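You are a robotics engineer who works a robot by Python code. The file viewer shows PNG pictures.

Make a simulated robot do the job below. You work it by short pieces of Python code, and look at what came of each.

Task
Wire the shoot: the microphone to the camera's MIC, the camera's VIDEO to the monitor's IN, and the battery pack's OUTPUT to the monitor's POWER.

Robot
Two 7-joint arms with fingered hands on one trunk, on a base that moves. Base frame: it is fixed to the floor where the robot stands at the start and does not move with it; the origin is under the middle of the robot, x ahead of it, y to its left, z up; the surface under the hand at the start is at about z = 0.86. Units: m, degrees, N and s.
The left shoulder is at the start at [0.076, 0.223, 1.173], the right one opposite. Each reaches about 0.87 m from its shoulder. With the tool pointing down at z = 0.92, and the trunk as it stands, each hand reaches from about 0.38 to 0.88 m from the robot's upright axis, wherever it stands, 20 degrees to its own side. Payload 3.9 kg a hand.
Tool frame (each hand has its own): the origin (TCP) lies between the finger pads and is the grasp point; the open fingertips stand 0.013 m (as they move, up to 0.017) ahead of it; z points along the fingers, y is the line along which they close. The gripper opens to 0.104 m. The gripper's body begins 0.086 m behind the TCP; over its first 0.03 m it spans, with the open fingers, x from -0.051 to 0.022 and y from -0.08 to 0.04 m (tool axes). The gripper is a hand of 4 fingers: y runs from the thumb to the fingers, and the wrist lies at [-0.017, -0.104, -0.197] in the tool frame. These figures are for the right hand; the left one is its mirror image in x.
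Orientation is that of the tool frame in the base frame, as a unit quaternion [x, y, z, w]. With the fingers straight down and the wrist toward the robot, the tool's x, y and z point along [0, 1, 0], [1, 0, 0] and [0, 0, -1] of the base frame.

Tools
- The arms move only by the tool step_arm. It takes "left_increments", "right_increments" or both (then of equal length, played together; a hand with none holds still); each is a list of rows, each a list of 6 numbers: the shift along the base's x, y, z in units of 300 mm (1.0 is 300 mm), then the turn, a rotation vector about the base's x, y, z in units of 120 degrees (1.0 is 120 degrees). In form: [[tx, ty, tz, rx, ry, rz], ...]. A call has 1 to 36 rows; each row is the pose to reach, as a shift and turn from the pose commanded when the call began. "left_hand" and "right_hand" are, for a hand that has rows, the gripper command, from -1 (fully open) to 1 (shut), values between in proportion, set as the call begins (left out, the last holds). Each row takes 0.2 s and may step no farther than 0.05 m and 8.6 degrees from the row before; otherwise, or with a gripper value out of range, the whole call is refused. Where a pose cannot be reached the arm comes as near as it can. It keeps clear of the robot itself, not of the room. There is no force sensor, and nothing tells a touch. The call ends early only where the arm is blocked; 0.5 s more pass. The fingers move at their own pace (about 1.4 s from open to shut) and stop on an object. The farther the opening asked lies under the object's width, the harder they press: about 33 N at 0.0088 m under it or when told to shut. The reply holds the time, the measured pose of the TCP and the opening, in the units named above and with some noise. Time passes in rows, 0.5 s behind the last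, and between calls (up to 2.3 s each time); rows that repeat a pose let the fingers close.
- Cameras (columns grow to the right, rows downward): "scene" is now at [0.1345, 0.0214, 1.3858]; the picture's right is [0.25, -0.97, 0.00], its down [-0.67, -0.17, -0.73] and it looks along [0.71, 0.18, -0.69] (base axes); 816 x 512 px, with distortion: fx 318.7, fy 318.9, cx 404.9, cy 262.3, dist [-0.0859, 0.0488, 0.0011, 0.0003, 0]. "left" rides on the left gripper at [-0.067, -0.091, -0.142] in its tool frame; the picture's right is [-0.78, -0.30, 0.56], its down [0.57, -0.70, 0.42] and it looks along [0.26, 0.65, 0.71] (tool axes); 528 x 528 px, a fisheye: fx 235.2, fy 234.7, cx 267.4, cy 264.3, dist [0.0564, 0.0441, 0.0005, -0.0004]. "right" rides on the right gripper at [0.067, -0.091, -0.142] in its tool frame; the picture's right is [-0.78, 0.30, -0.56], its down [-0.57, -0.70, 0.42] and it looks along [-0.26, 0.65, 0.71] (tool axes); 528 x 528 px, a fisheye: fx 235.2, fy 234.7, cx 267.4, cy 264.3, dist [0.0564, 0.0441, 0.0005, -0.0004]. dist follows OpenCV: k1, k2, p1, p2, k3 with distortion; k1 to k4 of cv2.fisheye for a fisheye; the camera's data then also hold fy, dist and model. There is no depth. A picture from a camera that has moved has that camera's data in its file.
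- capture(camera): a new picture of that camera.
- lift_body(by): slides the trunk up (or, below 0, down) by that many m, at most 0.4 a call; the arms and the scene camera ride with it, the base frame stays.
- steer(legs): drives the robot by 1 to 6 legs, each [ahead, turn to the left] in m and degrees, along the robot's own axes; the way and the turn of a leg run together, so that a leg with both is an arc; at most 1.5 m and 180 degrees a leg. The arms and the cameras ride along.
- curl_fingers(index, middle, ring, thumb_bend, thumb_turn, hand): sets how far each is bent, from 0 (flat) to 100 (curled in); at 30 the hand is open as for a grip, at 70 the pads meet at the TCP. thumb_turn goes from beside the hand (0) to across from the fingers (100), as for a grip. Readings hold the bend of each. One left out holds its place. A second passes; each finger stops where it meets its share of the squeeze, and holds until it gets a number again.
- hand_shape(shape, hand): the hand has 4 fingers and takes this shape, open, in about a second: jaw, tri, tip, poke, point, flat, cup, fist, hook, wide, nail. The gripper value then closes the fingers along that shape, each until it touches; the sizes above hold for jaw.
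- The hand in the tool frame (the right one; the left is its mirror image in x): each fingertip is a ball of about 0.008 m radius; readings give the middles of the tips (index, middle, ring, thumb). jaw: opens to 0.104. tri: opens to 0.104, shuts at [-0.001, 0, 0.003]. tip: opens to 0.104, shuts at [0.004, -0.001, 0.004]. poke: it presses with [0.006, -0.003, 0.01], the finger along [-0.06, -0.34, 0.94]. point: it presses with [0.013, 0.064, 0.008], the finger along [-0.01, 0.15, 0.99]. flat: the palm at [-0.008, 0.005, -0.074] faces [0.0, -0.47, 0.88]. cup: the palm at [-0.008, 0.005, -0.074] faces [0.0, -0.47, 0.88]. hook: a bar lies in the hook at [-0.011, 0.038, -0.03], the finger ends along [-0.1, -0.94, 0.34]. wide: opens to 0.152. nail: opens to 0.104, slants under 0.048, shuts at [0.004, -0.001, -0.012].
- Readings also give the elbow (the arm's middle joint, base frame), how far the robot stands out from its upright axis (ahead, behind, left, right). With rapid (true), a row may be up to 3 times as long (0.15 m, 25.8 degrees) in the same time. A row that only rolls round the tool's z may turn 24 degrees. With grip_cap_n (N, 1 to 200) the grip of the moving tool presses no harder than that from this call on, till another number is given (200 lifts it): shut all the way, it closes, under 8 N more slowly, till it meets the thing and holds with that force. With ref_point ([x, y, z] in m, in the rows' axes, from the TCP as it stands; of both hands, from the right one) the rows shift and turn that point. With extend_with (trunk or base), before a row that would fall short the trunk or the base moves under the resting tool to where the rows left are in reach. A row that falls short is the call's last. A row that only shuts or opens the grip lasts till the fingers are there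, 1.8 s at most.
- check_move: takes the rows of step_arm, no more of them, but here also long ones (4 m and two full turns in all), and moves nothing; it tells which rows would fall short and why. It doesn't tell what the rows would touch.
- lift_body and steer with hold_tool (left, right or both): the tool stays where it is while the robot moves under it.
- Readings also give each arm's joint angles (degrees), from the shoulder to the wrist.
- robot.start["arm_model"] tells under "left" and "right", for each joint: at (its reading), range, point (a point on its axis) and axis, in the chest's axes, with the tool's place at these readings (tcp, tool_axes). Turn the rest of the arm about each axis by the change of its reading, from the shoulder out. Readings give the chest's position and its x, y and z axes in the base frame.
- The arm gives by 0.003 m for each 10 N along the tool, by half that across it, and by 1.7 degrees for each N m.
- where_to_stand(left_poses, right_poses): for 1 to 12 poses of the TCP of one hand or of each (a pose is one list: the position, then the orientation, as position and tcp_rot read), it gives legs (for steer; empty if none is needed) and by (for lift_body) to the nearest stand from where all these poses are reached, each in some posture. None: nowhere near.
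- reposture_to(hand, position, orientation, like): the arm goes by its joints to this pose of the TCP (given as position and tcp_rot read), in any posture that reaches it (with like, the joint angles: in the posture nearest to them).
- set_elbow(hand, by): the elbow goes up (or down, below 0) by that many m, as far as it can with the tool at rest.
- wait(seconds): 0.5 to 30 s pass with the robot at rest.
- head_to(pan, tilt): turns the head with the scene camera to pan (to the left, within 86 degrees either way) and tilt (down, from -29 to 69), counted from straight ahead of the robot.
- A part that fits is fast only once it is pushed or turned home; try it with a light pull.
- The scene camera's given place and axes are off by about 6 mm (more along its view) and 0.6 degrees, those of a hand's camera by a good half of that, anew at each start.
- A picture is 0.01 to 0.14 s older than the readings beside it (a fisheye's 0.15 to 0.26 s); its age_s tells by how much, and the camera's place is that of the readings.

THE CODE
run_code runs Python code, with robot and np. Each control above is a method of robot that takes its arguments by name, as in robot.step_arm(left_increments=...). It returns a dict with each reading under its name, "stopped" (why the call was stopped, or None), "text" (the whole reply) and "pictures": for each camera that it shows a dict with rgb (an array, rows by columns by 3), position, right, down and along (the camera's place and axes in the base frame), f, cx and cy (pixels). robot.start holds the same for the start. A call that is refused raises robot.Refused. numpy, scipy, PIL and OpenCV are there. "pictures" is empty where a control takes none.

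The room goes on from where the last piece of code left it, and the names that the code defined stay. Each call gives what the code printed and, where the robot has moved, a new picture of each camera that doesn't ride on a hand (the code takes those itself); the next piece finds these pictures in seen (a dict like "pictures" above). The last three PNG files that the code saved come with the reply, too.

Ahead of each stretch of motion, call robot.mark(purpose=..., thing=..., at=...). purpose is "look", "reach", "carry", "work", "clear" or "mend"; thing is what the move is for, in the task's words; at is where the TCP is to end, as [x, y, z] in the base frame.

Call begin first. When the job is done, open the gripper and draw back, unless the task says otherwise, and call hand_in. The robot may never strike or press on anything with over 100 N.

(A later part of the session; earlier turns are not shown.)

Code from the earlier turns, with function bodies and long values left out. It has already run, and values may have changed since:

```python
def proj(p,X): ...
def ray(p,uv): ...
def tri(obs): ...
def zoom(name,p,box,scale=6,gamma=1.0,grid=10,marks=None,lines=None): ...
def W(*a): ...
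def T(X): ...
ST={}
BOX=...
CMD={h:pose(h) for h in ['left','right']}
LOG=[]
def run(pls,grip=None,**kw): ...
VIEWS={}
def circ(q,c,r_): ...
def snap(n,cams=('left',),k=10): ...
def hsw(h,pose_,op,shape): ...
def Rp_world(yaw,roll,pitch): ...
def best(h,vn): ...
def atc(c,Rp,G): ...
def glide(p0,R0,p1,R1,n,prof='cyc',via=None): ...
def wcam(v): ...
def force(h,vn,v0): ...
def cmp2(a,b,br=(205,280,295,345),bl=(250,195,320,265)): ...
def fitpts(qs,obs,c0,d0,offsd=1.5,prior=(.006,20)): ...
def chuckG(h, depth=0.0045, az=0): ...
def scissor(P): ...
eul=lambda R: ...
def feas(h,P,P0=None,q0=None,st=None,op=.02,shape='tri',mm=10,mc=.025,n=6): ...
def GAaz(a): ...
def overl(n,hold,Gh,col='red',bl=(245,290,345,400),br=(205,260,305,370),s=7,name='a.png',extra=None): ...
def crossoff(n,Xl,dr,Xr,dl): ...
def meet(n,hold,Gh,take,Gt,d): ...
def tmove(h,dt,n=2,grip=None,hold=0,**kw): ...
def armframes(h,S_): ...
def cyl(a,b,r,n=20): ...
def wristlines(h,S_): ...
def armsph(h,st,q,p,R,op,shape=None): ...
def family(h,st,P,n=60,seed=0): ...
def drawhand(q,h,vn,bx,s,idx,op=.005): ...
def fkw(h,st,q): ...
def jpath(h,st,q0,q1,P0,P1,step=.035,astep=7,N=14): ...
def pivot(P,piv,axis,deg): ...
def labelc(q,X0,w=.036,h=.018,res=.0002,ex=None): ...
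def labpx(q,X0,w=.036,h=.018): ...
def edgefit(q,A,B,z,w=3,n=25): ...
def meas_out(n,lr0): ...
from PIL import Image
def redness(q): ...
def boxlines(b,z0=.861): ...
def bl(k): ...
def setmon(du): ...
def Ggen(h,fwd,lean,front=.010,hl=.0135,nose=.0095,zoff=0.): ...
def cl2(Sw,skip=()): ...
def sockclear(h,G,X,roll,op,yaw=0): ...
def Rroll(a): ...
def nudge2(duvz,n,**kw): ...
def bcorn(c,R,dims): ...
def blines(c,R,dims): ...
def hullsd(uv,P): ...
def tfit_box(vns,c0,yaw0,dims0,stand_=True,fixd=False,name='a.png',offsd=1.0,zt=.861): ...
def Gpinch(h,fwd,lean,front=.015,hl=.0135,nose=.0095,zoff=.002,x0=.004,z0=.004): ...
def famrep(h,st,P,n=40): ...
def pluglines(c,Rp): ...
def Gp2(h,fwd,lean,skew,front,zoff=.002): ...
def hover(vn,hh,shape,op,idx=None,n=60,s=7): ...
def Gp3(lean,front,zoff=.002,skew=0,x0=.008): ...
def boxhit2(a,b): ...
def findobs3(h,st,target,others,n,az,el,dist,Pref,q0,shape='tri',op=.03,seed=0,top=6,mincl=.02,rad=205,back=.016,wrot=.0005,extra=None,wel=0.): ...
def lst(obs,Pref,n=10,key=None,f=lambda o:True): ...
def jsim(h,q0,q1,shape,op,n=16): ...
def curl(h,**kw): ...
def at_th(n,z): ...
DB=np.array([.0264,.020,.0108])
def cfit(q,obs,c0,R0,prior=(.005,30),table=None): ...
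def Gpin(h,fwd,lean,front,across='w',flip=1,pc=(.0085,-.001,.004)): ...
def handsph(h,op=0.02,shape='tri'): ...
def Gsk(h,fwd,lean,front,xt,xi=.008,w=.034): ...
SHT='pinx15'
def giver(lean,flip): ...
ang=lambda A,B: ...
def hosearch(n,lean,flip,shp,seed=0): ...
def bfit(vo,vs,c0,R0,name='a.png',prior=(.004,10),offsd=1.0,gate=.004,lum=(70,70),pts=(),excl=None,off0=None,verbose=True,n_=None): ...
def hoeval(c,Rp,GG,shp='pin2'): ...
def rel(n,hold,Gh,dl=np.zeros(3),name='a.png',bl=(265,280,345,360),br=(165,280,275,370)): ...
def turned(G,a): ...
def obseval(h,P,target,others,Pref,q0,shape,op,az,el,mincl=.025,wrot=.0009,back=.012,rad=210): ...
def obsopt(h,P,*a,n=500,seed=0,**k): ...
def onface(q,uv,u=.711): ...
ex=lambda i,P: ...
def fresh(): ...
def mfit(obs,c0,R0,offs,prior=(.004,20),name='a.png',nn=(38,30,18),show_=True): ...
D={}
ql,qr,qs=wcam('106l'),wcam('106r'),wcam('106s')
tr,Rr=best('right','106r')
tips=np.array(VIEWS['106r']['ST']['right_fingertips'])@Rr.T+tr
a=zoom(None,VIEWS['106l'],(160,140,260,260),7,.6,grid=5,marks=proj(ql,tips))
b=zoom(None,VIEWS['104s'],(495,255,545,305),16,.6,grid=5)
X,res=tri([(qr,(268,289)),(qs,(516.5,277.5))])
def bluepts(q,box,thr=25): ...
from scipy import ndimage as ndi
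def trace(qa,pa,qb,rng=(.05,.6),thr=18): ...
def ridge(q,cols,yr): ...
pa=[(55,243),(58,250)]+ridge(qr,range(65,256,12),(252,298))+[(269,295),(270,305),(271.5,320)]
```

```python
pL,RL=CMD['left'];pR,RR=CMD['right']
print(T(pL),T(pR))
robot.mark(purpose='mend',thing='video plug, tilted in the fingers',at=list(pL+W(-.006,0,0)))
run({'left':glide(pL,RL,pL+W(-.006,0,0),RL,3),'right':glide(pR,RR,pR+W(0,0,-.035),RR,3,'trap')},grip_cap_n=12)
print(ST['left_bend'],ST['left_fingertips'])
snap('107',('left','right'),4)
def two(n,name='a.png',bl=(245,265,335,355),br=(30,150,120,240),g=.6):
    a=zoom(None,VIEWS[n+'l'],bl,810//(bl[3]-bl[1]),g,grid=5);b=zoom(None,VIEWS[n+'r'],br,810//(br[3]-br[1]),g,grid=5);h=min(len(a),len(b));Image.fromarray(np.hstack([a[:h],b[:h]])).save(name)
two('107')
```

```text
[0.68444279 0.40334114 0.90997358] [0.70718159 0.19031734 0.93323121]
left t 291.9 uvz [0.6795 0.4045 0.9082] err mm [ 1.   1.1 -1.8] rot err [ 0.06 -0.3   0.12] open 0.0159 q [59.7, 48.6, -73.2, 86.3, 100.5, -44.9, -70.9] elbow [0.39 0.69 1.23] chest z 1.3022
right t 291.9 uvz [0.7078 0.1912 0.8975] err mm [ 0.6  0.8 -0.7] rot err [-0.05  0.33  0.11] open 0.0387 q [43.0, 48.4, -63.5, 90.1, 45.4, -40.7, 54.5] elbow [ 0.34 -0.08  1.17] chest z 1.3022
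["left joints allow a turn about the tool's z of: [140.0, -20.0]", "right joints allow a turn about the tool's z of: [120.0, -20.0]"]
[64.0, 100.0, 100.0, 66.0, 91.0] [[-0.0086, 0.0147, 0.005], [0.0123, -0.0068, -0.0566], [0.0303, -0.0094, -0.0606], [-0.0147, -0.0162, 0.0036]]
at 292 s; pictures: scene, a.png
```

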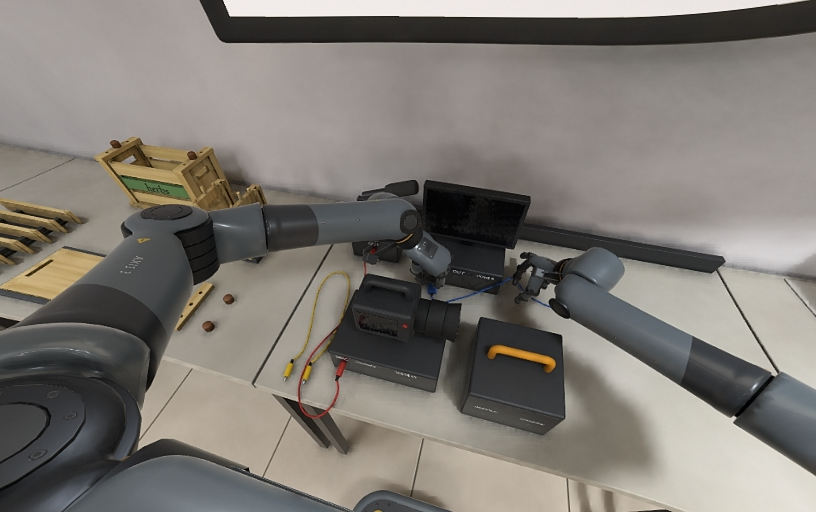

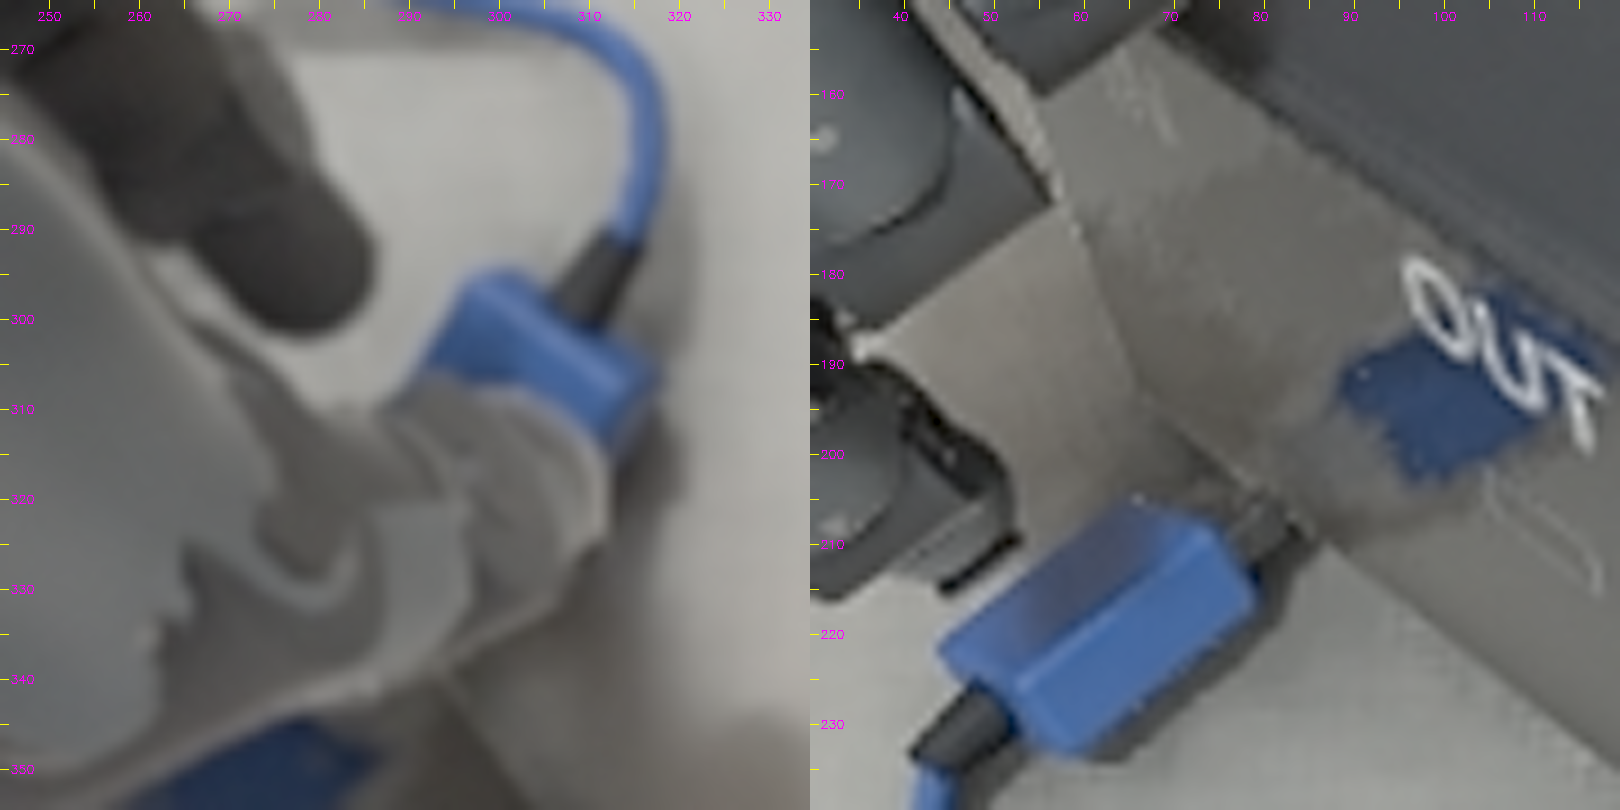

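```python
snap('108',('left','right','scene'),8)
print(ST['time_s'])
c,yaw,dims=tfit_box(['108l','108r'],(0.68,0.405),0,DB,stand_=False,fixd=True,name='a.png')
Image.fromarray(np.hstack([zoom(None,VIEWS['108l'],(0,0,528,528),1.5,.7,grid=0),zoom(None,VIEWS['108r'],(0,0,528,528),1.5,.7,grid=0)])).save('b.png')
two('108','c.png',bl=(260,260,350,350),br=(20,165,110,255))
```

```text
291.9
c [0.6816 0.4002 0.8664] yaw 6.9 dims [26.4 20.  10.8] off [-1.3  0.4 -0.5  0.5]
at 292 s; pictures: a.png, b.png, c.png
```

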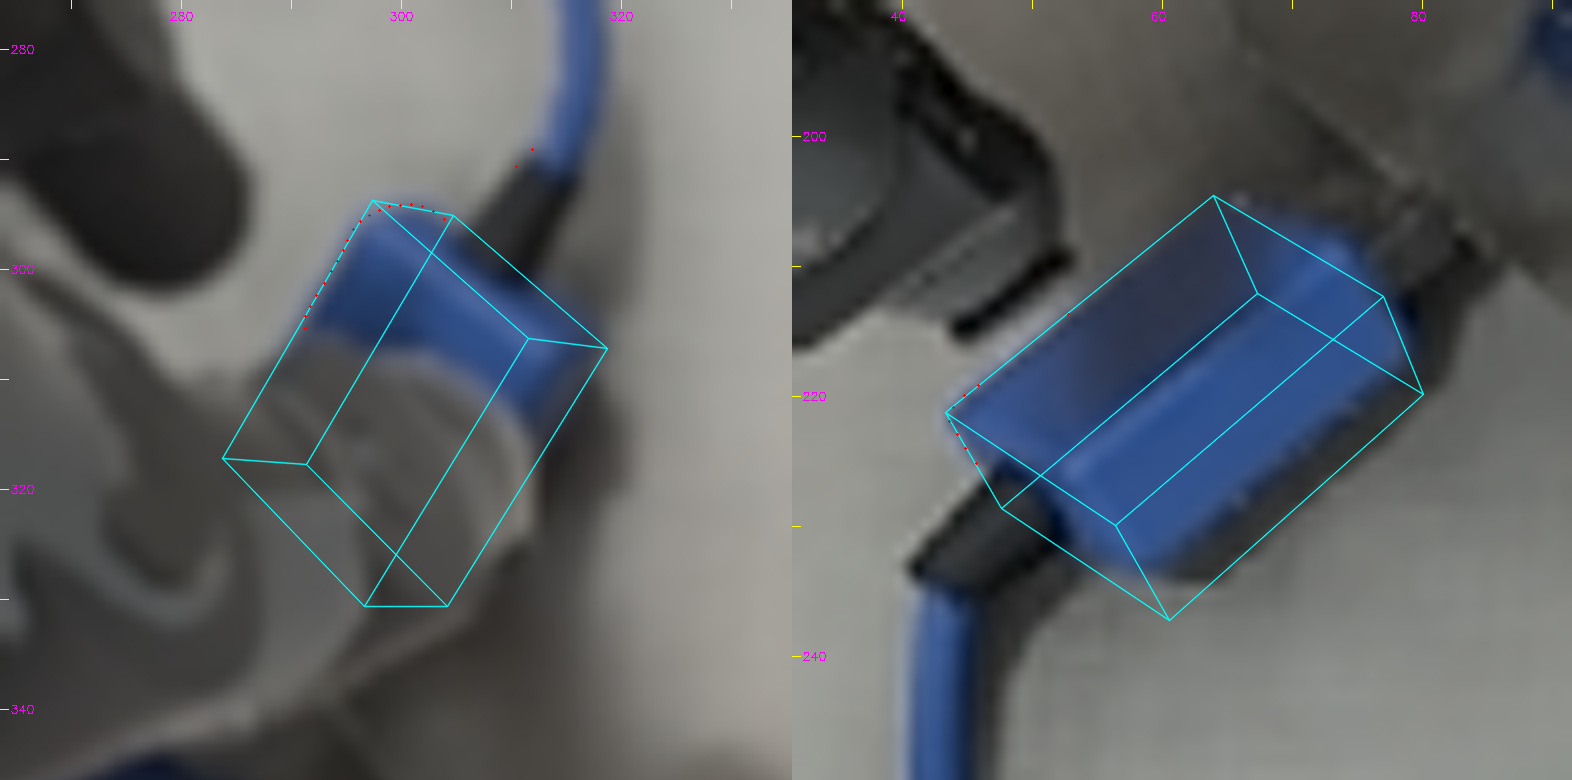

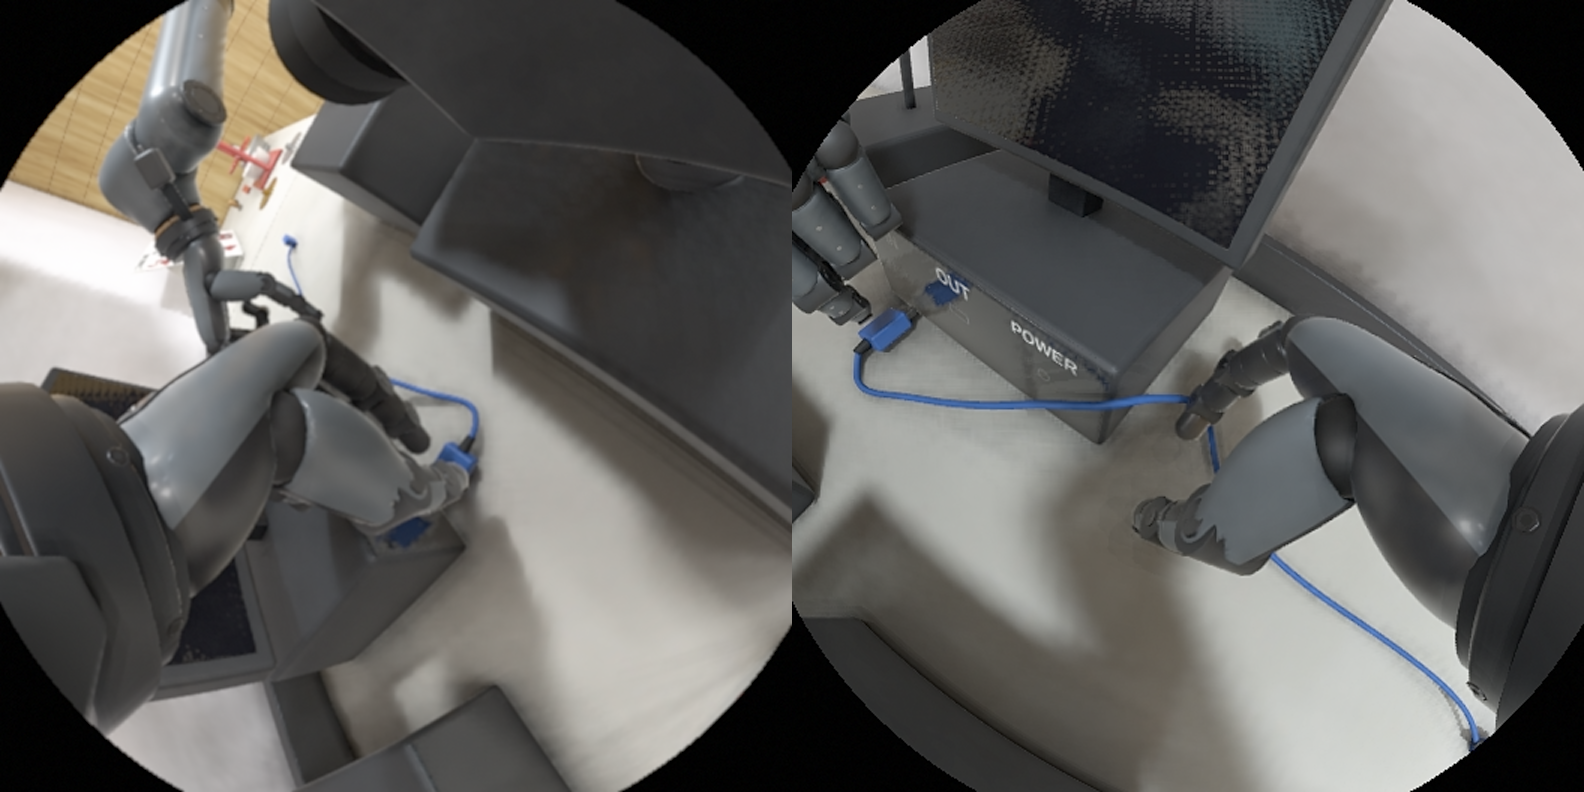

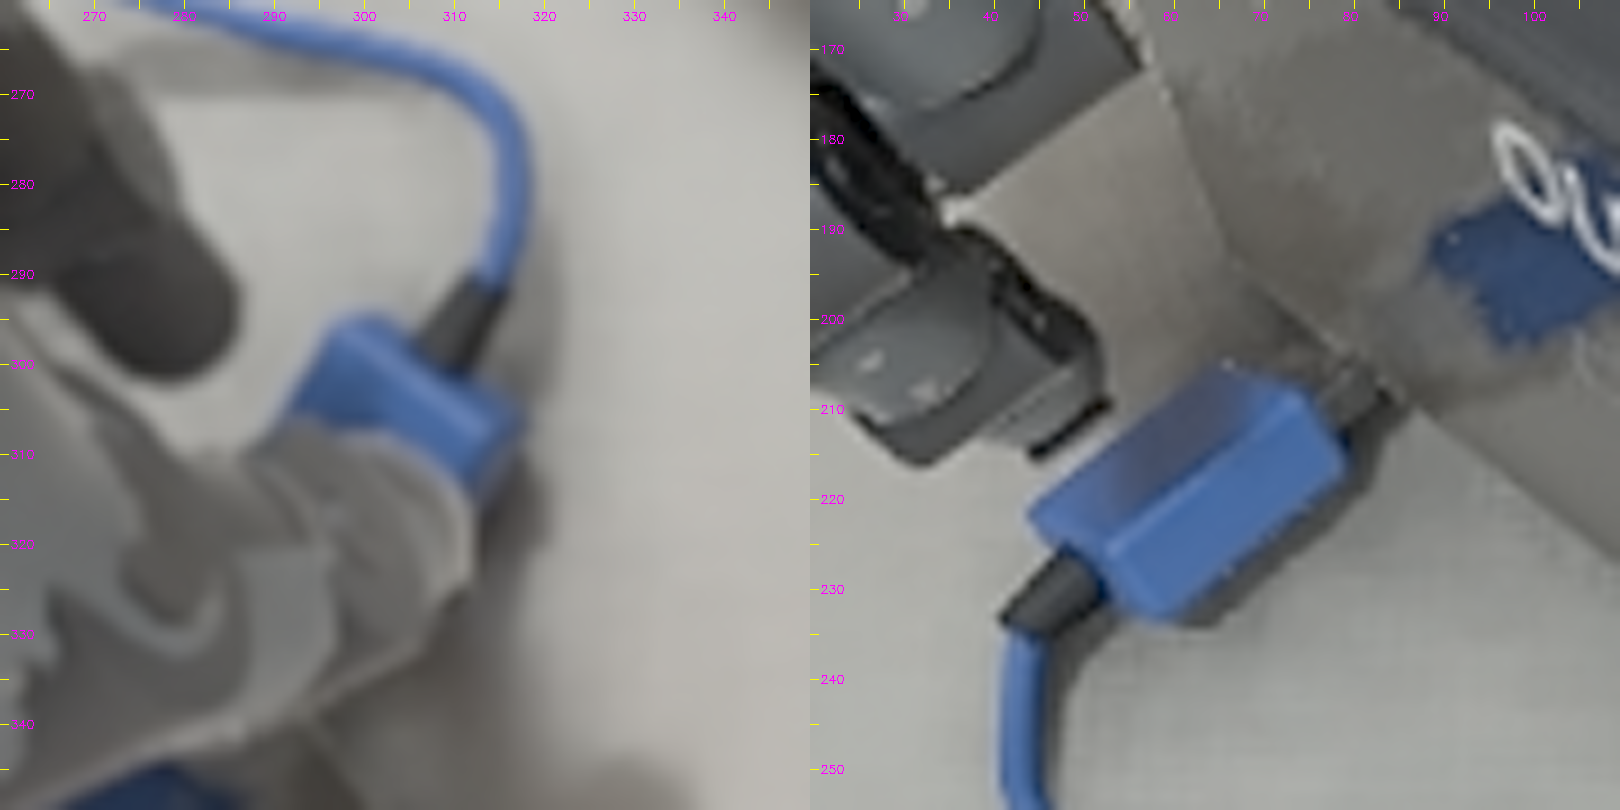

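```python
seen_=set()
for S_ in LOG+[v['ST'] for v in VIEWS.values() if 'ST' in v]:
    for h in('left','right'):
        if S_.get(h+'_shape') in('nail','tip','tri'):
            key=(h,S_[h+'_shape'],round(S_[h+'_opening'],3))
            if key not in seen_: seen_.add(key);print(key,S_[h+'_fingertips'],S_.get(h+'_bend'))
a,b,h_=13.2,10,5.4
obs={'108l':[('p',(-23.2,0,0),(313.3,291.2)),('l',((-a,-b,h_),(a,-b,h_)),(295.5,298)),('l',((-a,-b,h_),(a,-b,h_)),(291,305.3)),('l',((-a,b,-h_),(a,b,-h_)),(316,310)),('l',((-a,-b,-h_),(-a,b,-h_)),(313,302.5))],
'108r':[('p',(-23.2,0,0),(43.3,234.2)),('l',((a,-b,-h_),(-a,-b,-h_)),(62,231.8)),('l',((a,-b,-h_),(-a,-b,-h_)),(77,219.8)),('l',((a,b,h_),(-a,b,h_)),(47,219)),('l',((a,b,h_),(-a,b,h_)),(62,206.7)),('l',((a,-b,h_),(-a,-b,h_)),(55,224.7)),('l',((a,-b,h_),(-a,-b,h_)),(72,210.7)),('l',((a,-b,h_),(a,-b,-h_)),(77,211.8)),('l',((-a,b,h_),(-a,b,-h_)),(45.3,224.3))]}
c,Rb=mfit(obs,W(.6816,.4002,.8664),Rp_world(5,0,0),{'108l':((0,0),.5),'108r':((0,0),1.5)})
```

```text
('left', 'tip', 0.023) [[-0.0076, 0.0176, 0.0037], [0.011, -0.0039, -0.0444], [0.03, -0.0075, -0.0546], [-0.0004, -0.0209, 0.0036]] [61.0, 93.0, 95.0, 61.0, 100.0]
('left', 'tip', 0.026) [[-0.0076, 0.0176, 0.0037], [0.011, -0.0039, -0.0444], [0.03, -0.0075, -0.0546], [-0.0004, -0.0209, 0.0036]] [62.0, 93.0, 95.0, 61.0, 100.0]
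('left', 'tip', 0.005) [[-0.0062, 0.0075, 0.0037], [0.0113, -0.0039, -0.0485], [0.0301, -0.0072, -0.0559], [0.0002, -0.0113, 0.0028]] [70.0, 94.0, 96.0, 68.0, 100.0]
('left', 'tip', 0.002) [[-0.0062, 0.0075, 0.0037], [0.0113, -0.0039, -0.0485], [0.0301, -0.0072, -0.0559], [-0.0002, -0.0091, 0.0028]] [70.0, 95.0, 96.0, 69.0, 100.0]
('left', 'tip', 0.0) [[-0.006, -0.0065, -0.0002], [0.0116, -0.0026, -0.0541], [0.0307, -0.0059, -0.0623], [0.0046, 0.0031, -0.0008]] [74.0, 99.0, 100.0, 71.0, 100.0]
('left', 'nail', 0.022) [[-0.0086, 0.0158, -0.0118], [0.0108, -0.003, -0.0457], [0.03, -0.0071, -0.0544], [-0.0013, -0.0187, -0.0141]] [73.0, 93.0, 95.0, 50.0, 100.0]
('left', 'nail', 0.008) [[-0.0085, 0.0085, -0.0109], [0.0108, -0.003, -0.0457], [0.03, -0.0071, -0.0544], [-0.0011, -0.0155, -0.0128]] [75.0, 93.0, 95.0, 50.0, 100.0]
('left', 'nail', 0.006) [[-0.0075, 0.0084, -0.0115], [0.0114, -0.0037, -0.0508], [0.03, -0.0064, -0.0594], [-0.0002, -0.0146, -0.0146]] [75.0, 97.0, 99.0, 50.0, 100.0]
('left', 'nail', 0.004) [[-0.008, 0.0069, -0.0104], [0.0111, -0.0021, -0.0565], [0.03, -0.0042, -0.0635], [0.0011, -0.0141, -0.0134]] [75.0, 100.0, 100.0, 50.0, 100.0]
('right', 'tri', 0.025) [[0.0092, 0.022, 0.0039], [-0.011, 0.0207, 0.0041], [-0.0296, -0.0072, -0.0539], [-0.0001, -0.0217, 0.0025]] [60.0, 60.0, 95.0, 61.0, 100.0]
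('right', 'tri', 0.002) [[0.0079, 0.0094, 0.005], [-0.0105, 0.0093, 0.0053], [-0.0296, -0.0072, -0.0539], [-0.0001, -0.0122, 0.0025]] [68.0, 68.0, 95.0, 68.0, 100.0]
('left', 'nail', 0.024) [[-0.0095, 0.0196, -0.0107], [0.0107, -0.004, -0.047], [0.031, -0.0067, -0.0538], [-0.001, -0.021, -0.0132]] [71.0, 93.0, 95.0, 50.0, 100.0]
('right', 'tri', 0.003) [[0.0075, 0.0089, 0.0041], [-0.0106, 0.0091, 0.004], [-0.03, -0.0052, -0.064], [-0.0004, -0.0105, 0.0036]] [70.0, 69.0, 100.0, 69.0, 100.0]
('left', 'tip', 0.025) [[-0.0081, 0.0189, 0.0037], [0.0107, -0.0028, -0.0457], [0.031, -0.0067, -0.0538], [0.0002, -0.0213, 0.0032]] [62.0, 93.0, 95.0, 61.0, 100.0]
('left', 'tip', 0.006) [[-0.0082, 0.0102, 0.0057], [0.011, -0.003, -0.0489], [0.0299, -0.0071, -0.0559], [0.0015, -0.0117, 0.002]] [67.0, 94.0, 96.0, 66.0, 100.0]
('right', 'tri', 0.031) [[0.0096, 0.0236, 0.0042], [-0.0109, 0.0226, 0.0044], [-0.03, -0.0068, -0.0534], [-0.0006, -0.0239, 0.0034]] [58.0, 59.0, 95.0, 58.0, 100.0]
('right', 'tri', 0.038) [[0.0094, 0.0278, 0.0037], [-0.0104, 0.0273, 0.0037], [-0.03, -0.0068, -0.0534], [0.0, -0.0298, 0.0031]] [55.0, 55.0, 95.0, 56.0, 100.0]
('right', 'tri', 0.033) [[0.0097, 0.0245, 0.0038], [-0.0115, 0.0243, 0.004], [-0.03, -0.0068, -0.0534], [0.0003, -0.025, 0.0024]] [58.0, 58.0, 95.0, 57.0, 100.0]
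('right', 'tri', 0.005) [[0.0084, 0.0101, 0.0043], [-0.0118, 0.0089, 0.0041], [-0.03, -0.0068, -0.0534], [0.0003, -0.0154, 0.0017]] [68.0, 69.0, 95.0, 66.0, 100.0]
('right', 'tri', 0.006) [[0.0084, 0.0101, 0.0043], [-0.0122, 0.0085, 0.0027], [-0.0296, -0.0068, -0.0613], [-0.0002, -0.0121, 0.0021]] [69.0, 70.0, 100.0, 66.0, 100.0]
('right', 'tri', 0.004) [[0.0083, 0.0088, 0.0034], [-0.0111, 0.008, 0.0041], [-0.03, -0.0036, -0.0643], [-0.0009, -0.0113, 0.0022]] [70.0, 70.0, 100.0, 67.0, 100.0]
('right', 'tri', 0.024) [[0.0084, 0.0199, 0.0038], [-0.0111, 0.02, 0.0039], [-0.0304, -0.0068, -0.0529], [-0.0001, -0.022, 0.0028]] [61.0, 60.0, 95.0, 61.0, 100.0]
('left', 'tip', 0.003) [[-0.0063, -0.0103, -0.0018], [0.0109, -0.0026, -0.0565], [0.03, -0.0032, -0.0644], [0.012, 0.0032, -0.0045]] [76.0, 100.0, 100.0, 77.0, 100.0]
('right', 'tri', 0.018) [[0.0075, 0.0154, 0.0044], [-0.0114, 0.016, 0.0039], [-0.0305, -0.0073, -0.0533], [-0.0011, -0.0177, 0.0029]] [64.0, 63.0, 95.0, 63.0, 100.0]
('right', 'tri', 0.001) [[0.0085, 0.0081, 0.0039], [-0.01, 0.0077, 0.0036], [-0.0307, -0.0058, -0.063], [0.0015, -0.0094, 0.0019]] [69.0, 69.0, 100.0, 69.0, 100.0]
('left', 'tri', 0.028) [[-0.0092, 0.0207, 0.003], [0.0113, 0.0213, 0.0027], [0.0297, -0.0072, -0.0544], [-0.0002, -0.0225, 0.0029]] [60.0, 60.0, 95.0, 59.0, 100.0]
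('left', 'tri', 0.027) [[-0.0092, 0.0207, 0.003], [0.0104, 0.022, 0.004], [0.0297, -0.0072, -0.0544], [0.0004, -0.023, 0.0022]] [59.0, 59.0, 95.0, 59.0, 100.0]
('left', 'tri', 0.007) [[-0.0076, 0.0102, 0.0021], [0.0109, 0.0108, 0.0043], [0.0299, -0.0048, -0.0635], [-0.0014, -0.0095, 0.0021]] [70.0, 68.0, 100.0, 68.0, 100.0]
('left', 'tri', 0.006) [[-0.0076, 0.0102, 0.0021], [0.0106, 0.0103, 0.0043], [0.0305, -0.004, -0.0639], [-0.0011, -0.0082, 0.0024]] [70.0, 68.0, 100.0, 68.0, 100.0]
('right', 'tri', 0.027) [[0.0086, 0.0215, 0.004], [-0.0113, 0.0212, 0.0045], [-0.0301, -0.0078, -0.0545], [-0.0004, -0.0225, 0.0033]] [60.0, 60.0, 95.0, 59.0, 100.0]
('left', 'tri', 0.008) [[-0.009, 0.0143, 0.0047], [0.0106, 0.0103, 0.0043], [0.0305, -0.004, -0.0639], [0.0008, -0.0121, 0.0025]] [65.0, 69.0, 100.0, 68.0, 100.0]
('left', 'tri', 0.022) [[-0.008, 0.0189, 0.0035], [0.011, 0.0187, 0.0042], [0.0303, -0.0073, -0.0538], [0.0001, -0.021, 0.003]] [61.0, 61.0, 95.0, 61.0, 100.0]
('right', 'tri', 0.049) [[0.0105, 0.0326, 0.0039], [-0.0107, 0.0322, 0.0038], [-0.0301, -0.0078, -0.0545], [-0.0001, -0.0336, 0.003]] [51.0, 51.0, 95.0, 52.0, 100.0]
('right', 'tri', 0.014) [[0.0081, 0.0142, 0.0039], [-0.0117, 0.0147, 0.0033], [-0.03, -0.0051, -0.064], [-0.001, -0.0183, 0.0026]] [65.0, 64.0, 100.0, 61.0, 100.0]
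('left', 'tri', 0.047) [[-0.01, 0.0334, 0.0031], [0.0109, 0.0314, 0.0041], [0.0303, -0.0073, -0.0538], [0.0001, -0.0341, 0.0031]] [51.0, 51.0, 95.0, 52.0, 100.0]
('right', 'tri', 0.042) [[0.0087, 0.028, 0.0039], [-0.0109, 0.0289, 0.0036], [-0.0298, -0.0061, -0.0539], [0.0, -0.03, 0.0028]] [54.0, 54.0, 95.0, 54.0, 100.0]
('left', 'tri', 0.015) [[-0.0076, 0.0161, 0.0041], [0.0111, 0.0158, 0.0034], [0.0305, -0.0072, -0.0601], [-0.0002, -0.0178, 0.0029]] [64.0, 64.0, 99.0, 63.0, 100.0]
('right', 'tri', 0.017) [[0.0083, 0.0166, 0.0043], [-0.0109, 0.0162, 0.0044], [-0.0297, -0.0062, -0.0626], [-0.0001, -0.0175, 0.0018]] [64.0, 64.0, 100.0, 62.0, 100.0]
('left', 'tri', 0.014) [[-0.0076, 0.0161, 0.0041], [0.0108, 0.0155, 0.0042], [0.0304, -0.0049, -0.0631], [0.0014, -0.0184, 0.0027]] [64.0, 63.0, 100.0, 63.0, 100.0]
('right', 'tri', 0.015) [[0.0083, 0.0166, 0.0043], [-0.0109, 0.0162, 0.0044], [-0.0296, -0.0047, -0.0643], [-0.0001, -0.0175, 0.0018]] [64.0, 64.0, 100.0, 62.0, 100.0]
('left', 'tri', 0.013) [[-0.0076, 0.0161, 0.0041], [0.0108, 0.0155, 0.0042], [0.0302, -0.0037, -0.065], [0.0014, -0.0184, 0.0027]] [64.0, 63.0, 100.0, 63.0, 100.0]
('left', 'tri', 0.045) [[-0.0101, 0.0299, 0.0042], [0.0109, 0.0312, 0.0043], [0.0303, -0.0074, -0.054], [0.0, -0.0313, 0.0027]] [53.0, 52.0, 95.0, 52.0, 100.0]
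('right', 'tri', 0.046) [[0.009, 0.03, 0.0039], [-0.0106, 0.0297, 0.0039], [-0.0296, -0.0071, -0.0544], [-0.0006, -0.0308, 0.0031]] [53.0, 53.0, 95.0, 52.0, 100.0]
('left', 'tri', 0.099) [[-0.0122, 0.0592, 0.0031], [0.0106, 0.0578, 0.0045], [0.0302, -0.0059, -0.0558], [0.001, -0.0573, 0.0018]] [30.0, 32.0, 96.0, 32.0, 98.0]
c [0.6826 0.4003 0.8672] yaw,roll,pitch [ 6.9 17.  -1.5] off [-0.1  0.1 -1.2  0.3] res [-0.1  0.2 -0.6 -0.1  0.9  0.3  0.2  0.3  0.4 -0.3 -0.3  0.3 -0.3  0.
 -0.2  0.3]
at 292 s; pictures: a.png
```

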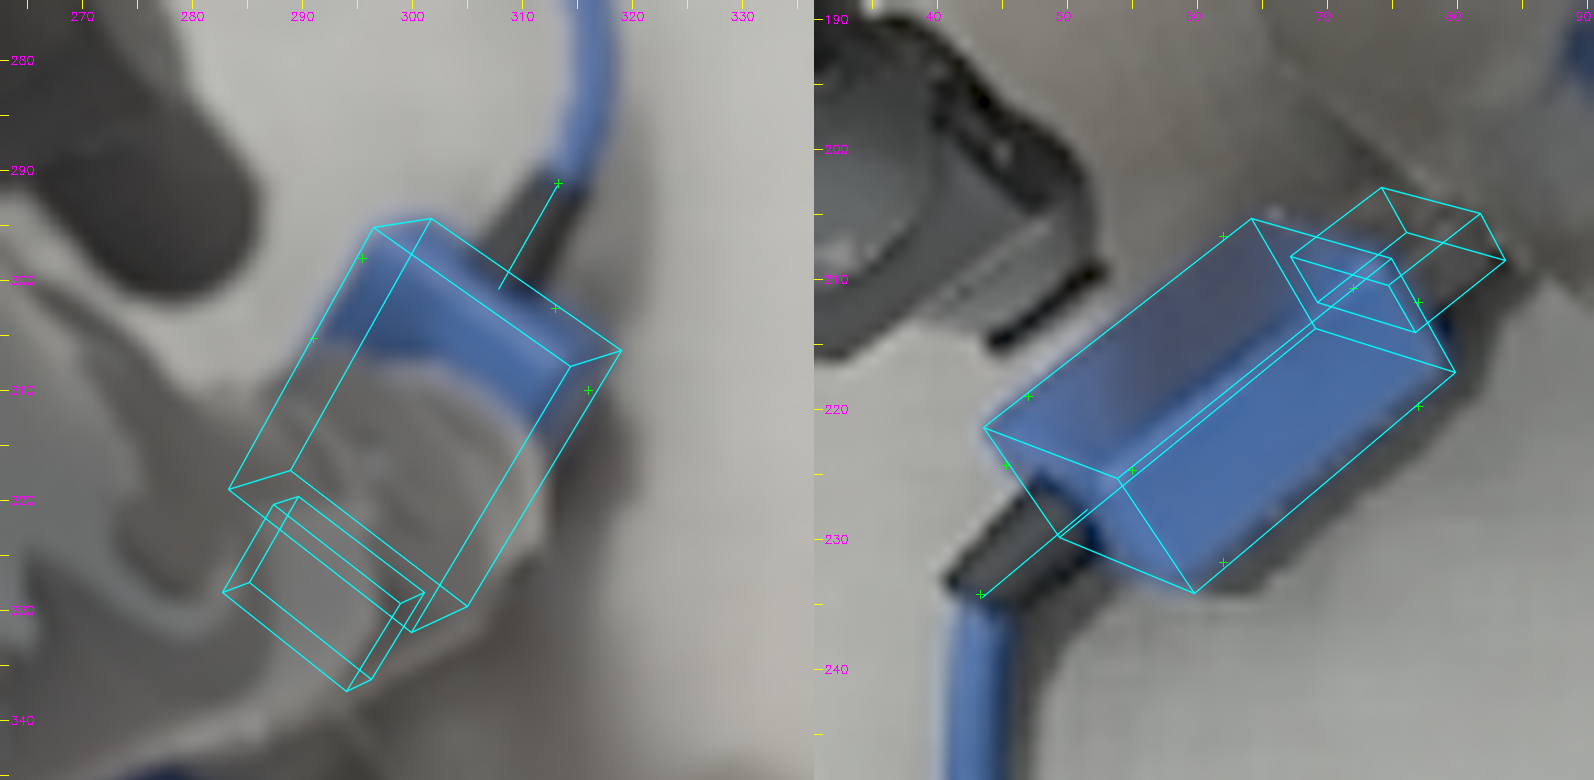

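```python
S_=handsph('left',.016,'pinx15');print((S_*1e3).round(0))
ims=[]
for n,bx in(('102',(0,90,130,240)),('106',(0,110,130,260)),('108',(0,85,130,235))):
    q=wcam(n+'r');t,R=best('left',n+'l');Sw=hsw('left',(t,R),.016,'pinx15')
    Ls=[circ(q,s[:3],s[3]) for s,s0 in zip(Sw,S_) if s0[2]>-.045]
    ims.append(np.vstack([zoom(None,q,bx,4,.55,grid=10,lines=Ls),zoom(None,q,bx,4,.55,grid=10)]))
Image.fromarray(np.hstack(ims)).save('a.png')
```

```text
[[  -8.   16.    3.    8.]
 [  -9.   26.  -14.   10.]
 [ -10.   35.  -34.   12.]
 [ -12.   30.  -52.   11.]
 [ -12.   28.  -76.   14.]
 [ -16.  -16.    2.    9.]
 [ -14.  -26.  -18.   11.]
 [  -8.  -32.  -45.   15.]
 [  -4.  -34.  -70.   17.]
 [  -0.  -35.  -90.   18.]
 [  11.   25.  -30.   10.]
 [  11.    2.  -36.   10.]
 [  11.   -3.  -56.    9.]
 [  11.   28.  -52.   10.]
 [  11.   28.  -76.   14.]
 [  33.   25.  -40.   10.]
 [  32.    0.  -44.   10.]
 [  30.   -4.  -63.    9.]
 [  34.   25.  -58.   10.]
 [  34.   24.  -78.   13.]
 [  -2.   -5.  -87.   21.]
 [  30.   -5.  -87.   21.]
 [  -0.  -30. -105.   23.]
 [  28.  -30. -105.   26.]
 [  15.  -55. -125.   34.]
 [  17.  -72. -153.   36.]
 [  17. -104. -197.   38.]
 [ -70.  -97. -149.   22.]
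 [ -40.  -85. -148.   12.]]
at 292 s; pictures: a.png
```

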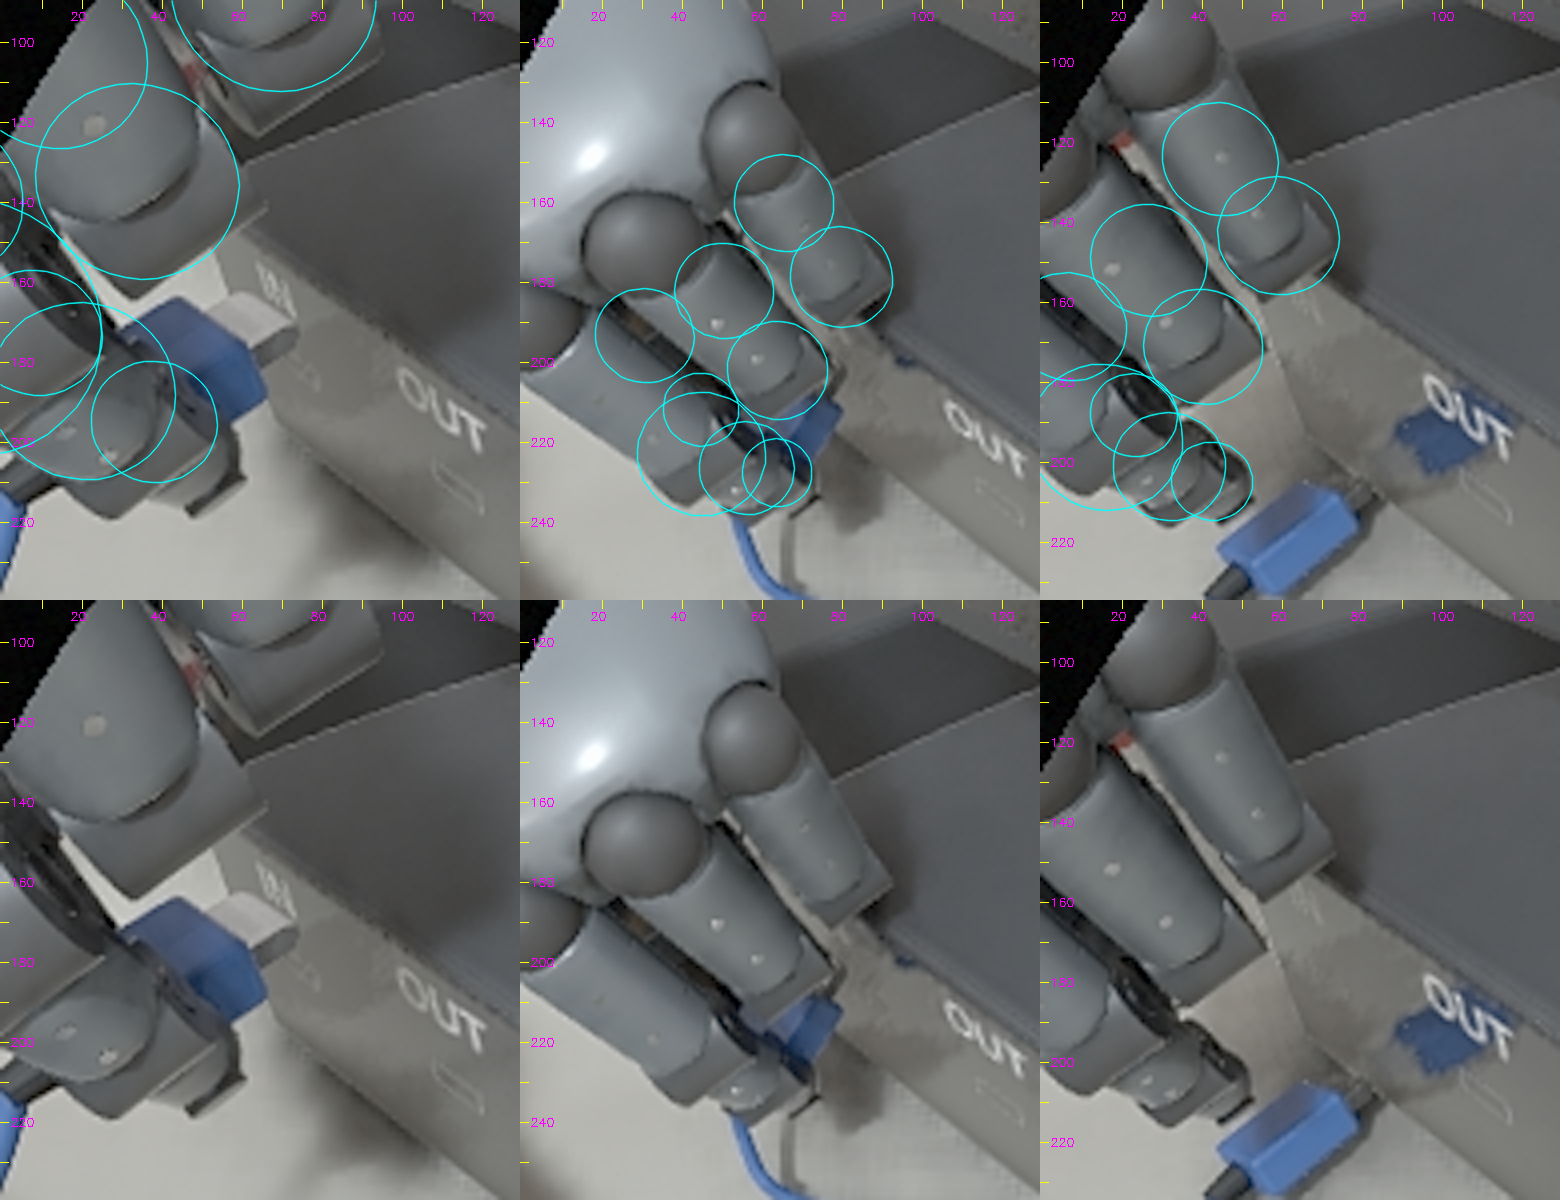

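```python
print(BOX)
print((handsph('left',.012,'nail')*1e3).round(0)[:20])
def Gnail(h,fwd,lean,front,dz=.0095,w=.029):
    sg=1 if h=='right' else -1;s=sg*(1 if fwd=='i' else -1);L_=np.radians(lean)
    a=np.array([sg*.0088,w/2-.0015,-.0115]);b=np.array([sg*.001,-w/2-.0015,-.0135]);y=(a-b);y[2]=0;y/=np.linalg.norm(y);z=np.array([0,0,1.]);x=np.cross(y,z)
    d=s*x*np.cos(L_)+z*np.sin(L_);up=s*x*np.sin(L_)-z*np.cos(L_)
    return dict(c=(a+b)/2+(front-DB[0]/2)*d-dz*up,Rp=np.stack([d,np.cross(up,d),up],1),tip=DB[0]/2+.0095,hl=DB[0]/2,nose=.0095)
def bd(h,pose_,op,shape):
    Sw=hsw(h,pose_,op,shape);X=T(Sw[:,:3]);out={}
    for k,b in BOX.items():
        b=np.array(b,float)
        lo=np.array([b[0],b[2],b[4] if len(b)==6 else 0]);hi=np.array([b[1],b[3],b[-1]]);d=np.linalg.norm(np.maximum(0,np.maximum(lo-X,X-hi)),axis=1)-Sw[:,3];i=d.argmin()
        if d[i]<.02: out[k]=(round(d[i]*1e3,1),int(i))
    return out
for lean in(10,15,20,25,30):
    for front in(.016,.020):
        G=Gnail('left','r',lean,front)
        P1=atc(W(.7088-.0132,.4039,.8975),Rp_world(0,0,0),G);P0=atc(W(.6826,.4003,.8664),Rp_world(7,0,0),G)
        print(lean,front,'home',bd('left',P1,.013,'nail'),'| pick',bd('left',P0,.03,'nail'))
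```

```text
{'cam': [0.431, 0.585, 0.343, 0.559, 0.861, 0.933], 'cambody': [0.464, 0.548, 0.403, 0.507, 0.948, 1.047], 'camhandle': [0.496, 0.514, 0.413, 0.497, 1.04, 1.078], 'lens': [0.466, 0.546, 0.315, 0.41, 0.957, 1.036], 'bat': [0.405, 0.56, 0.128, 0.284, 0.861, 0.968], 'bathandle': [0.474, 0.491, 0.155, 0.26, 0.967, 1.004], 'mon': [0.7088, 0.8628, 0.237, 0.44, 0.861, 0.933], 'screen': [0.7753, 0.7963, 0.226, 0.449, 0.955, 1.1], 'mic': [0.744, 0.868, 0.51, 0.633, 0.861, 0.933], 'mictop': [0.77, 0.87, 0.49, 0.62, 1.0, 1.08], 'table': [0.348, 0.96, -1.2, 1.5, 0.831, 0.861], 'rail': [0.922, 0.96, -0.36, 0.68, 0.87, 0.92], 'wall': [0.96, 1.1, -1.5, 1.5, 0, 2], 'crate': [0.62, 0.8, 0.865, 1.05, 0.87, 1.03]}
[[ -9.  12. -12.   8.]
 [-10.  28. -19.  10.]
 [-12.  36. -38.  12.]
 [-12.  30. -55.  11.]
 [-12.  28. -76.  14.]
 [ -1. -14. -14.   9.]
 [ -1. -36. -19.  11.]
 [ -0. -39. -47.  15.]
 [ -0. -38. -70.  17.]
 [ -0. -35. -90.  18.]
 [ 11.  25. -30.  10.]
 [ 11.   2. -36.  10.]
 [ 11.  -3. -56.   9.]
 [ 11.  28. -52.  10.]
 [ 11.  28. -76.  14.]
 [ 33.  25. -40.  10.]
 [ 32.   0. -44.  10.]
 [ 30.  -4. -63.   9.]
 [ 34.  25. -58.  10.]
 [ 34.  24. -78.  13.]]
10 0.016 home {'cambody': (np.float64(12.8), 27), 'mon': (np.float64(-10.0), 10)} | pick {'cambody': (np.float64(-8.6), 27), 'mon': (np.float64(-10.0), 15), 'table': (np.float64(6.8), 0)}
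10 0.02 home {'cambody': (np.float64(8.8), 27), 'mon': (np.float64(-8.9), 10)} | pick {'cambody': (np.float64(-12.5), 27), 'mon': (np.float64(-10.0), 15), 'table': (np.float64(6.8), 0)}
15 0.016 home {'cambody': (np.float64(2.8), 27), 'mon': (np.float64(-10.0), 10)} | pick {'cambody': (np.float64(-18.5), 27), 'mon': (np.float64(-10.0), 15), 'table': (np.float64(6.9), 5)}
15 0.02 home {'cambody': (np.float64(-1.2), 27), 'mon': (np.float64(-7.0), 10)} | pick {'cambody': (np.float64(-22.0), 27), 'mon': (np.float64(-10.0), 15), 'table': (np.float64(6.9), 5)}
20 0.016 home {'cambody': (np.float64(-6.3), 27), 'mon': (np.float64(-8.9), 10)} | pick {'cam': (np.float64(19.2), 27), 'cambody': (np.float64(-22.0), 27), 'mon': (np.float64(-10.0), 15), 'table': (np.float64(6.7), 5)}
20 0.02 home {'cambody': (np.float64(-10.3), 27), 'mon': (np.float64(-4.9), 10)} | pick {'cam': (np.float64(19.2), 27), 'cambody': (np.float64(-22.0), 27), 'mon': (np.float64(-10.0), 15), 'table': (np.float64(6.7), 5)}
25 0.016 home {'cambody': (np.float64(-14.3), 27), 'mon': (np.float64(-6.8), 10)} | pick {'cam': (np.float64(7.6), 27), 'cambody': (np.float64(-22.0), 27), 'mon': (np.float64(-10.0), 15), 'table': (np.float64(6.5), 5)}
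25 0.02 home {'cambody': (np.float64(-18.3), 27), 'mon': (np.float64(-2.8), 10)} | pick {'cam': (np.float64(7.6), 27), 'cambody': (np.float64(-22.0), 27), 'mon': (np.float64(-6.5), 15), 'table': (np.float64(6.5), 5)}
30 0.016 home {'cambody': (np.float64(-21.4), 27), 'mon': (np.float64(-4.5), 10)} | pick {'cam': (np.float64(-4.7), 27), 'cambody': (np.float64(-22.0), 27), 'camhandle': (np.float64(19.2), 26), 'mon': (np.float64(-6.7), 15), 'table': (np.float64(5.8), 6)}
30 0.02 home {'cambody': (np.float64(-22.0), 27), 'mon': (np.float64(-0.5), 10)} | pick {'cam': (np.float64(-4.7), 27), 'cambody': (np.float64(-22.0), 27), 'camhandle': (np.float64(15.3), 26), 'mon': (np.float64(-2.7), 15), 'table': (np.float64(5.8), 6)}
at 292 s; pictures: none, as the robot has not moved
```

```python
def bd(h,pose_,op,shape,thr=.02):
    r=cl2(hsw(h,pose_,op,shape));return {k:(round(float(v[0])*1e3,1),v[1]) for k,v in r.items() if v[0]<thr and k!='table'}
def Gg(pc,skew,lean,front,dz=0):
    """left ring-forward; skew>0 turns the finger side away from the face; dz: plug axis below pc"""
    L_=np.radians(lean);s=np.radians(skew);x=np.array([np.cos(s),-np.sin(s),0]);z=np.array([0,0,1.])
    d=x*np.cos(L_)+z*np.sin(L_);up=x*np.sin(L_)-z*np.cos(L_)
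    return dict(c=np.array(pc)+(front-DB[0]/2)*d-dz*up,Rp=np.stack([d,np.cross(up,d),up],1),tip=DB[0]/2+.0095,hl=DB[0]/2,nose=.0095)
for nm,pc,dz,sk,op in(('nail',(-.005,-.0015,-.0125),.0095,0,.013),('nail',(-.005,-.0015,-.0125),.0095,12,.013),('pinx15',(-.0115,0,.004),.005,12,.018),('pinx15',(-.0115,0,.004),0,12,.018),('pinx15',(-.0115,0,.004),.005,20,.018)):
    print(nm,'dz',dz,'skew',sk)
    for lean in(12,17,22,27):
        for front in(.019,):
            G=Gg(pc,sk,lean,front,dz)
            P1=atc(W(.7088-.0132,.4039,.8975),Rp_world(0,0,0),G);P0=atc(W(.6826,.4003,.8664),Rp_world(7,0,0),G)
            print('  ',lean,front,'home',bd('left',P1,op,nm),'| pick',bd('left',P0,.03,nm))
```

```text
nail dz 0.0095 skew 0
   12 0.019 home {'mon': (-3.0, 10)} | pick {'cambody': (3.9, 27), 'mon': (-10.0, 15)}
   17 0.019 home {'cambody': (17.7, 27), 'mon': (-1.2, 10)} | pick {'cambody': (-6.1, 27), 'mon': (-9.4, 15)}
   22 0.019 home {'cambody': (8.4, 27), 'mon': (0.7, 10)} | pick {'cambody': (-15.4, 27), 'mon': (-6.0, 15)}
   27 0.019 home {'cambody': (-0.1, 27), 'mon': (2.7, 10)} | pick {'cam': (13.0, 27), 'cambody': (-22.0, 27), 'mon': (-2.5, 15)}
nail dz 0.0095 skew 12
   12 0.019 home {'mon': (-2.5, 15)} | pick {'mon': (-7.5, 16)}
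   17 0.019 home {'mon': (-0.8, 6)} | pick {'cambody': (12.7, 27), 'mon': (-4.2, 15)}
   22 0.019 home {'mon': (0.1, 6)} | pick {'cambody': (2.8, 27), 'mon': (-1.1, 15)}
   27 0.019 home {'cambody': (19.1, 27), 'mon': (1.0, 6)} | pick {'cambody': (-6.4, 27), 'mon': (2.2, 15)}
pinx15 dz 0.005 skew 12
   12 0.019 home {'mon': (1.5, 10)} | pick {'mon': (-10.0, 15)}
   17 0.019 home {'mon': (4.6, 10)} | pick {'cambody': (14.2, 27), 'mon': (-5.8, 15)}
   22 0.019 home {'mon': (7.7, 10)} | pick {'cambody': (2.8, 27), 'mon': (-1.1, 15)}
   27 0.019 home {'cambody': (17.5, 27), 'mon': (10.8, 10)} | pick {'cambody': (-7.9, 27), 'mon': (3.8, 15)}
pinx15 dz 0 skew 12
   12 0.019 home {'mon': (-0.3, 10)} | pick {'mon': (-10.0, 15)}
   17 0.019 home {'mon': (3.0, 10)} | pick {'cambody': (14.2, 27), 'mon': (-5.8, 15)}
   22 0.019 home {'mon': (6.3, 10)} | pick {'cambody': (2.8, 27), 'mon': (-1.1, 15)}
   27 0.019 home {'cambody': (17.5, 27), 'mon': (9.6, 10)} | pick {'cambody': (-7.9, 27), 'mon': (3.8, 15)}
pinx15 dz 0.005 skew 20
   12 0.019 home {'mon': (4.8, 10)} | pick {'mon': (-9.6, 16)}
   17 0.019 home {'mon': (7.7, 11)} | pick {'mon': (-4.7, 16)}
   22 0.019 home {'mon': (9.3, 5)} | pick {'cambody': (16.4, 27), 'mon': (0.4, 16)}
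   27 0.019 home {'mon': (9.5, 5)} | pick {'cambody': (5.1, 27), 'mon': (5.6, 16)}
at 292 s; pictures: none, as the robot has not moved
```

```python
cP=W(.6826,.4003,.8664);RP=Rp_world(6.9,0,0)
for lean in(22,24,26):
  for sk in(17,19,21):
    G=Gg((-.014,0,.004),sk,lean,.020,.0045)
    P0=atc(cP,RP,G);P1=atc(W(.7088-.0132,.4039,.8975),Rp_world(0,0,0),G)
    print(lean,sk,'pick',bd('left',P0,.034,'pinx19'),'home',bd('left',P1,.018,'pinx19'),T(P0[0]).round(4))
```

```text
22 17 pick {'cambody': (12.6, 27), 'mon': (-1.3, 16)} home {'mon': (8.6, 10)} [0.6872 0.3967 0.8796]
22 19 pick {'cambody': (16.1, 27), 'mon': (-1.0, 16)} home {'mon': (9.4, 10)} [0.6871 0.3963 0.8796]
22 21 pick {'cambody': (19.5, 27), 'mon': (-0.7, 16)} home {'mon': (10.2, 11)} [0.687  0.3958 0.8795]
24 17 pick {'cambody': (8.1, 27), 'mon': (0.8, 16)} home {'mon': (9.9, 10)} [0.6869 0.3967 0.88  ]
24 19 pick {'cambody': (11.5, 27), 'mon': (1.1, 16)} home {'mon': (10.7, 10)} [0.6868 0.3962 0.8799]
24 21 pick {'cambody': (14.9, 27), 'mon': (1.4, 16)} home {'mon': (11.4, 5)} [0.6867 0.3957 0.8799]
26 17 pick {'cambody': (3.7, 27), 'mon': (3.0, 16)} home {'mon': (11.1, 10)} [0.6865 0.3967 0.8804]
26 19 pick {'cambody': (7.0, 27), 'mon': (3.2, 16)} home {'mon': (11.9, 10)} [0.6865 0.3962 0.8803]
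26 21 pick {'cambody': (10.3, 27), 'mon': (3.5, 16)} home {'mon': (11.4, 5)} [0.6864 0.3957 0.8802]
at 292 s; pictures: none, as the robot has not moved
```

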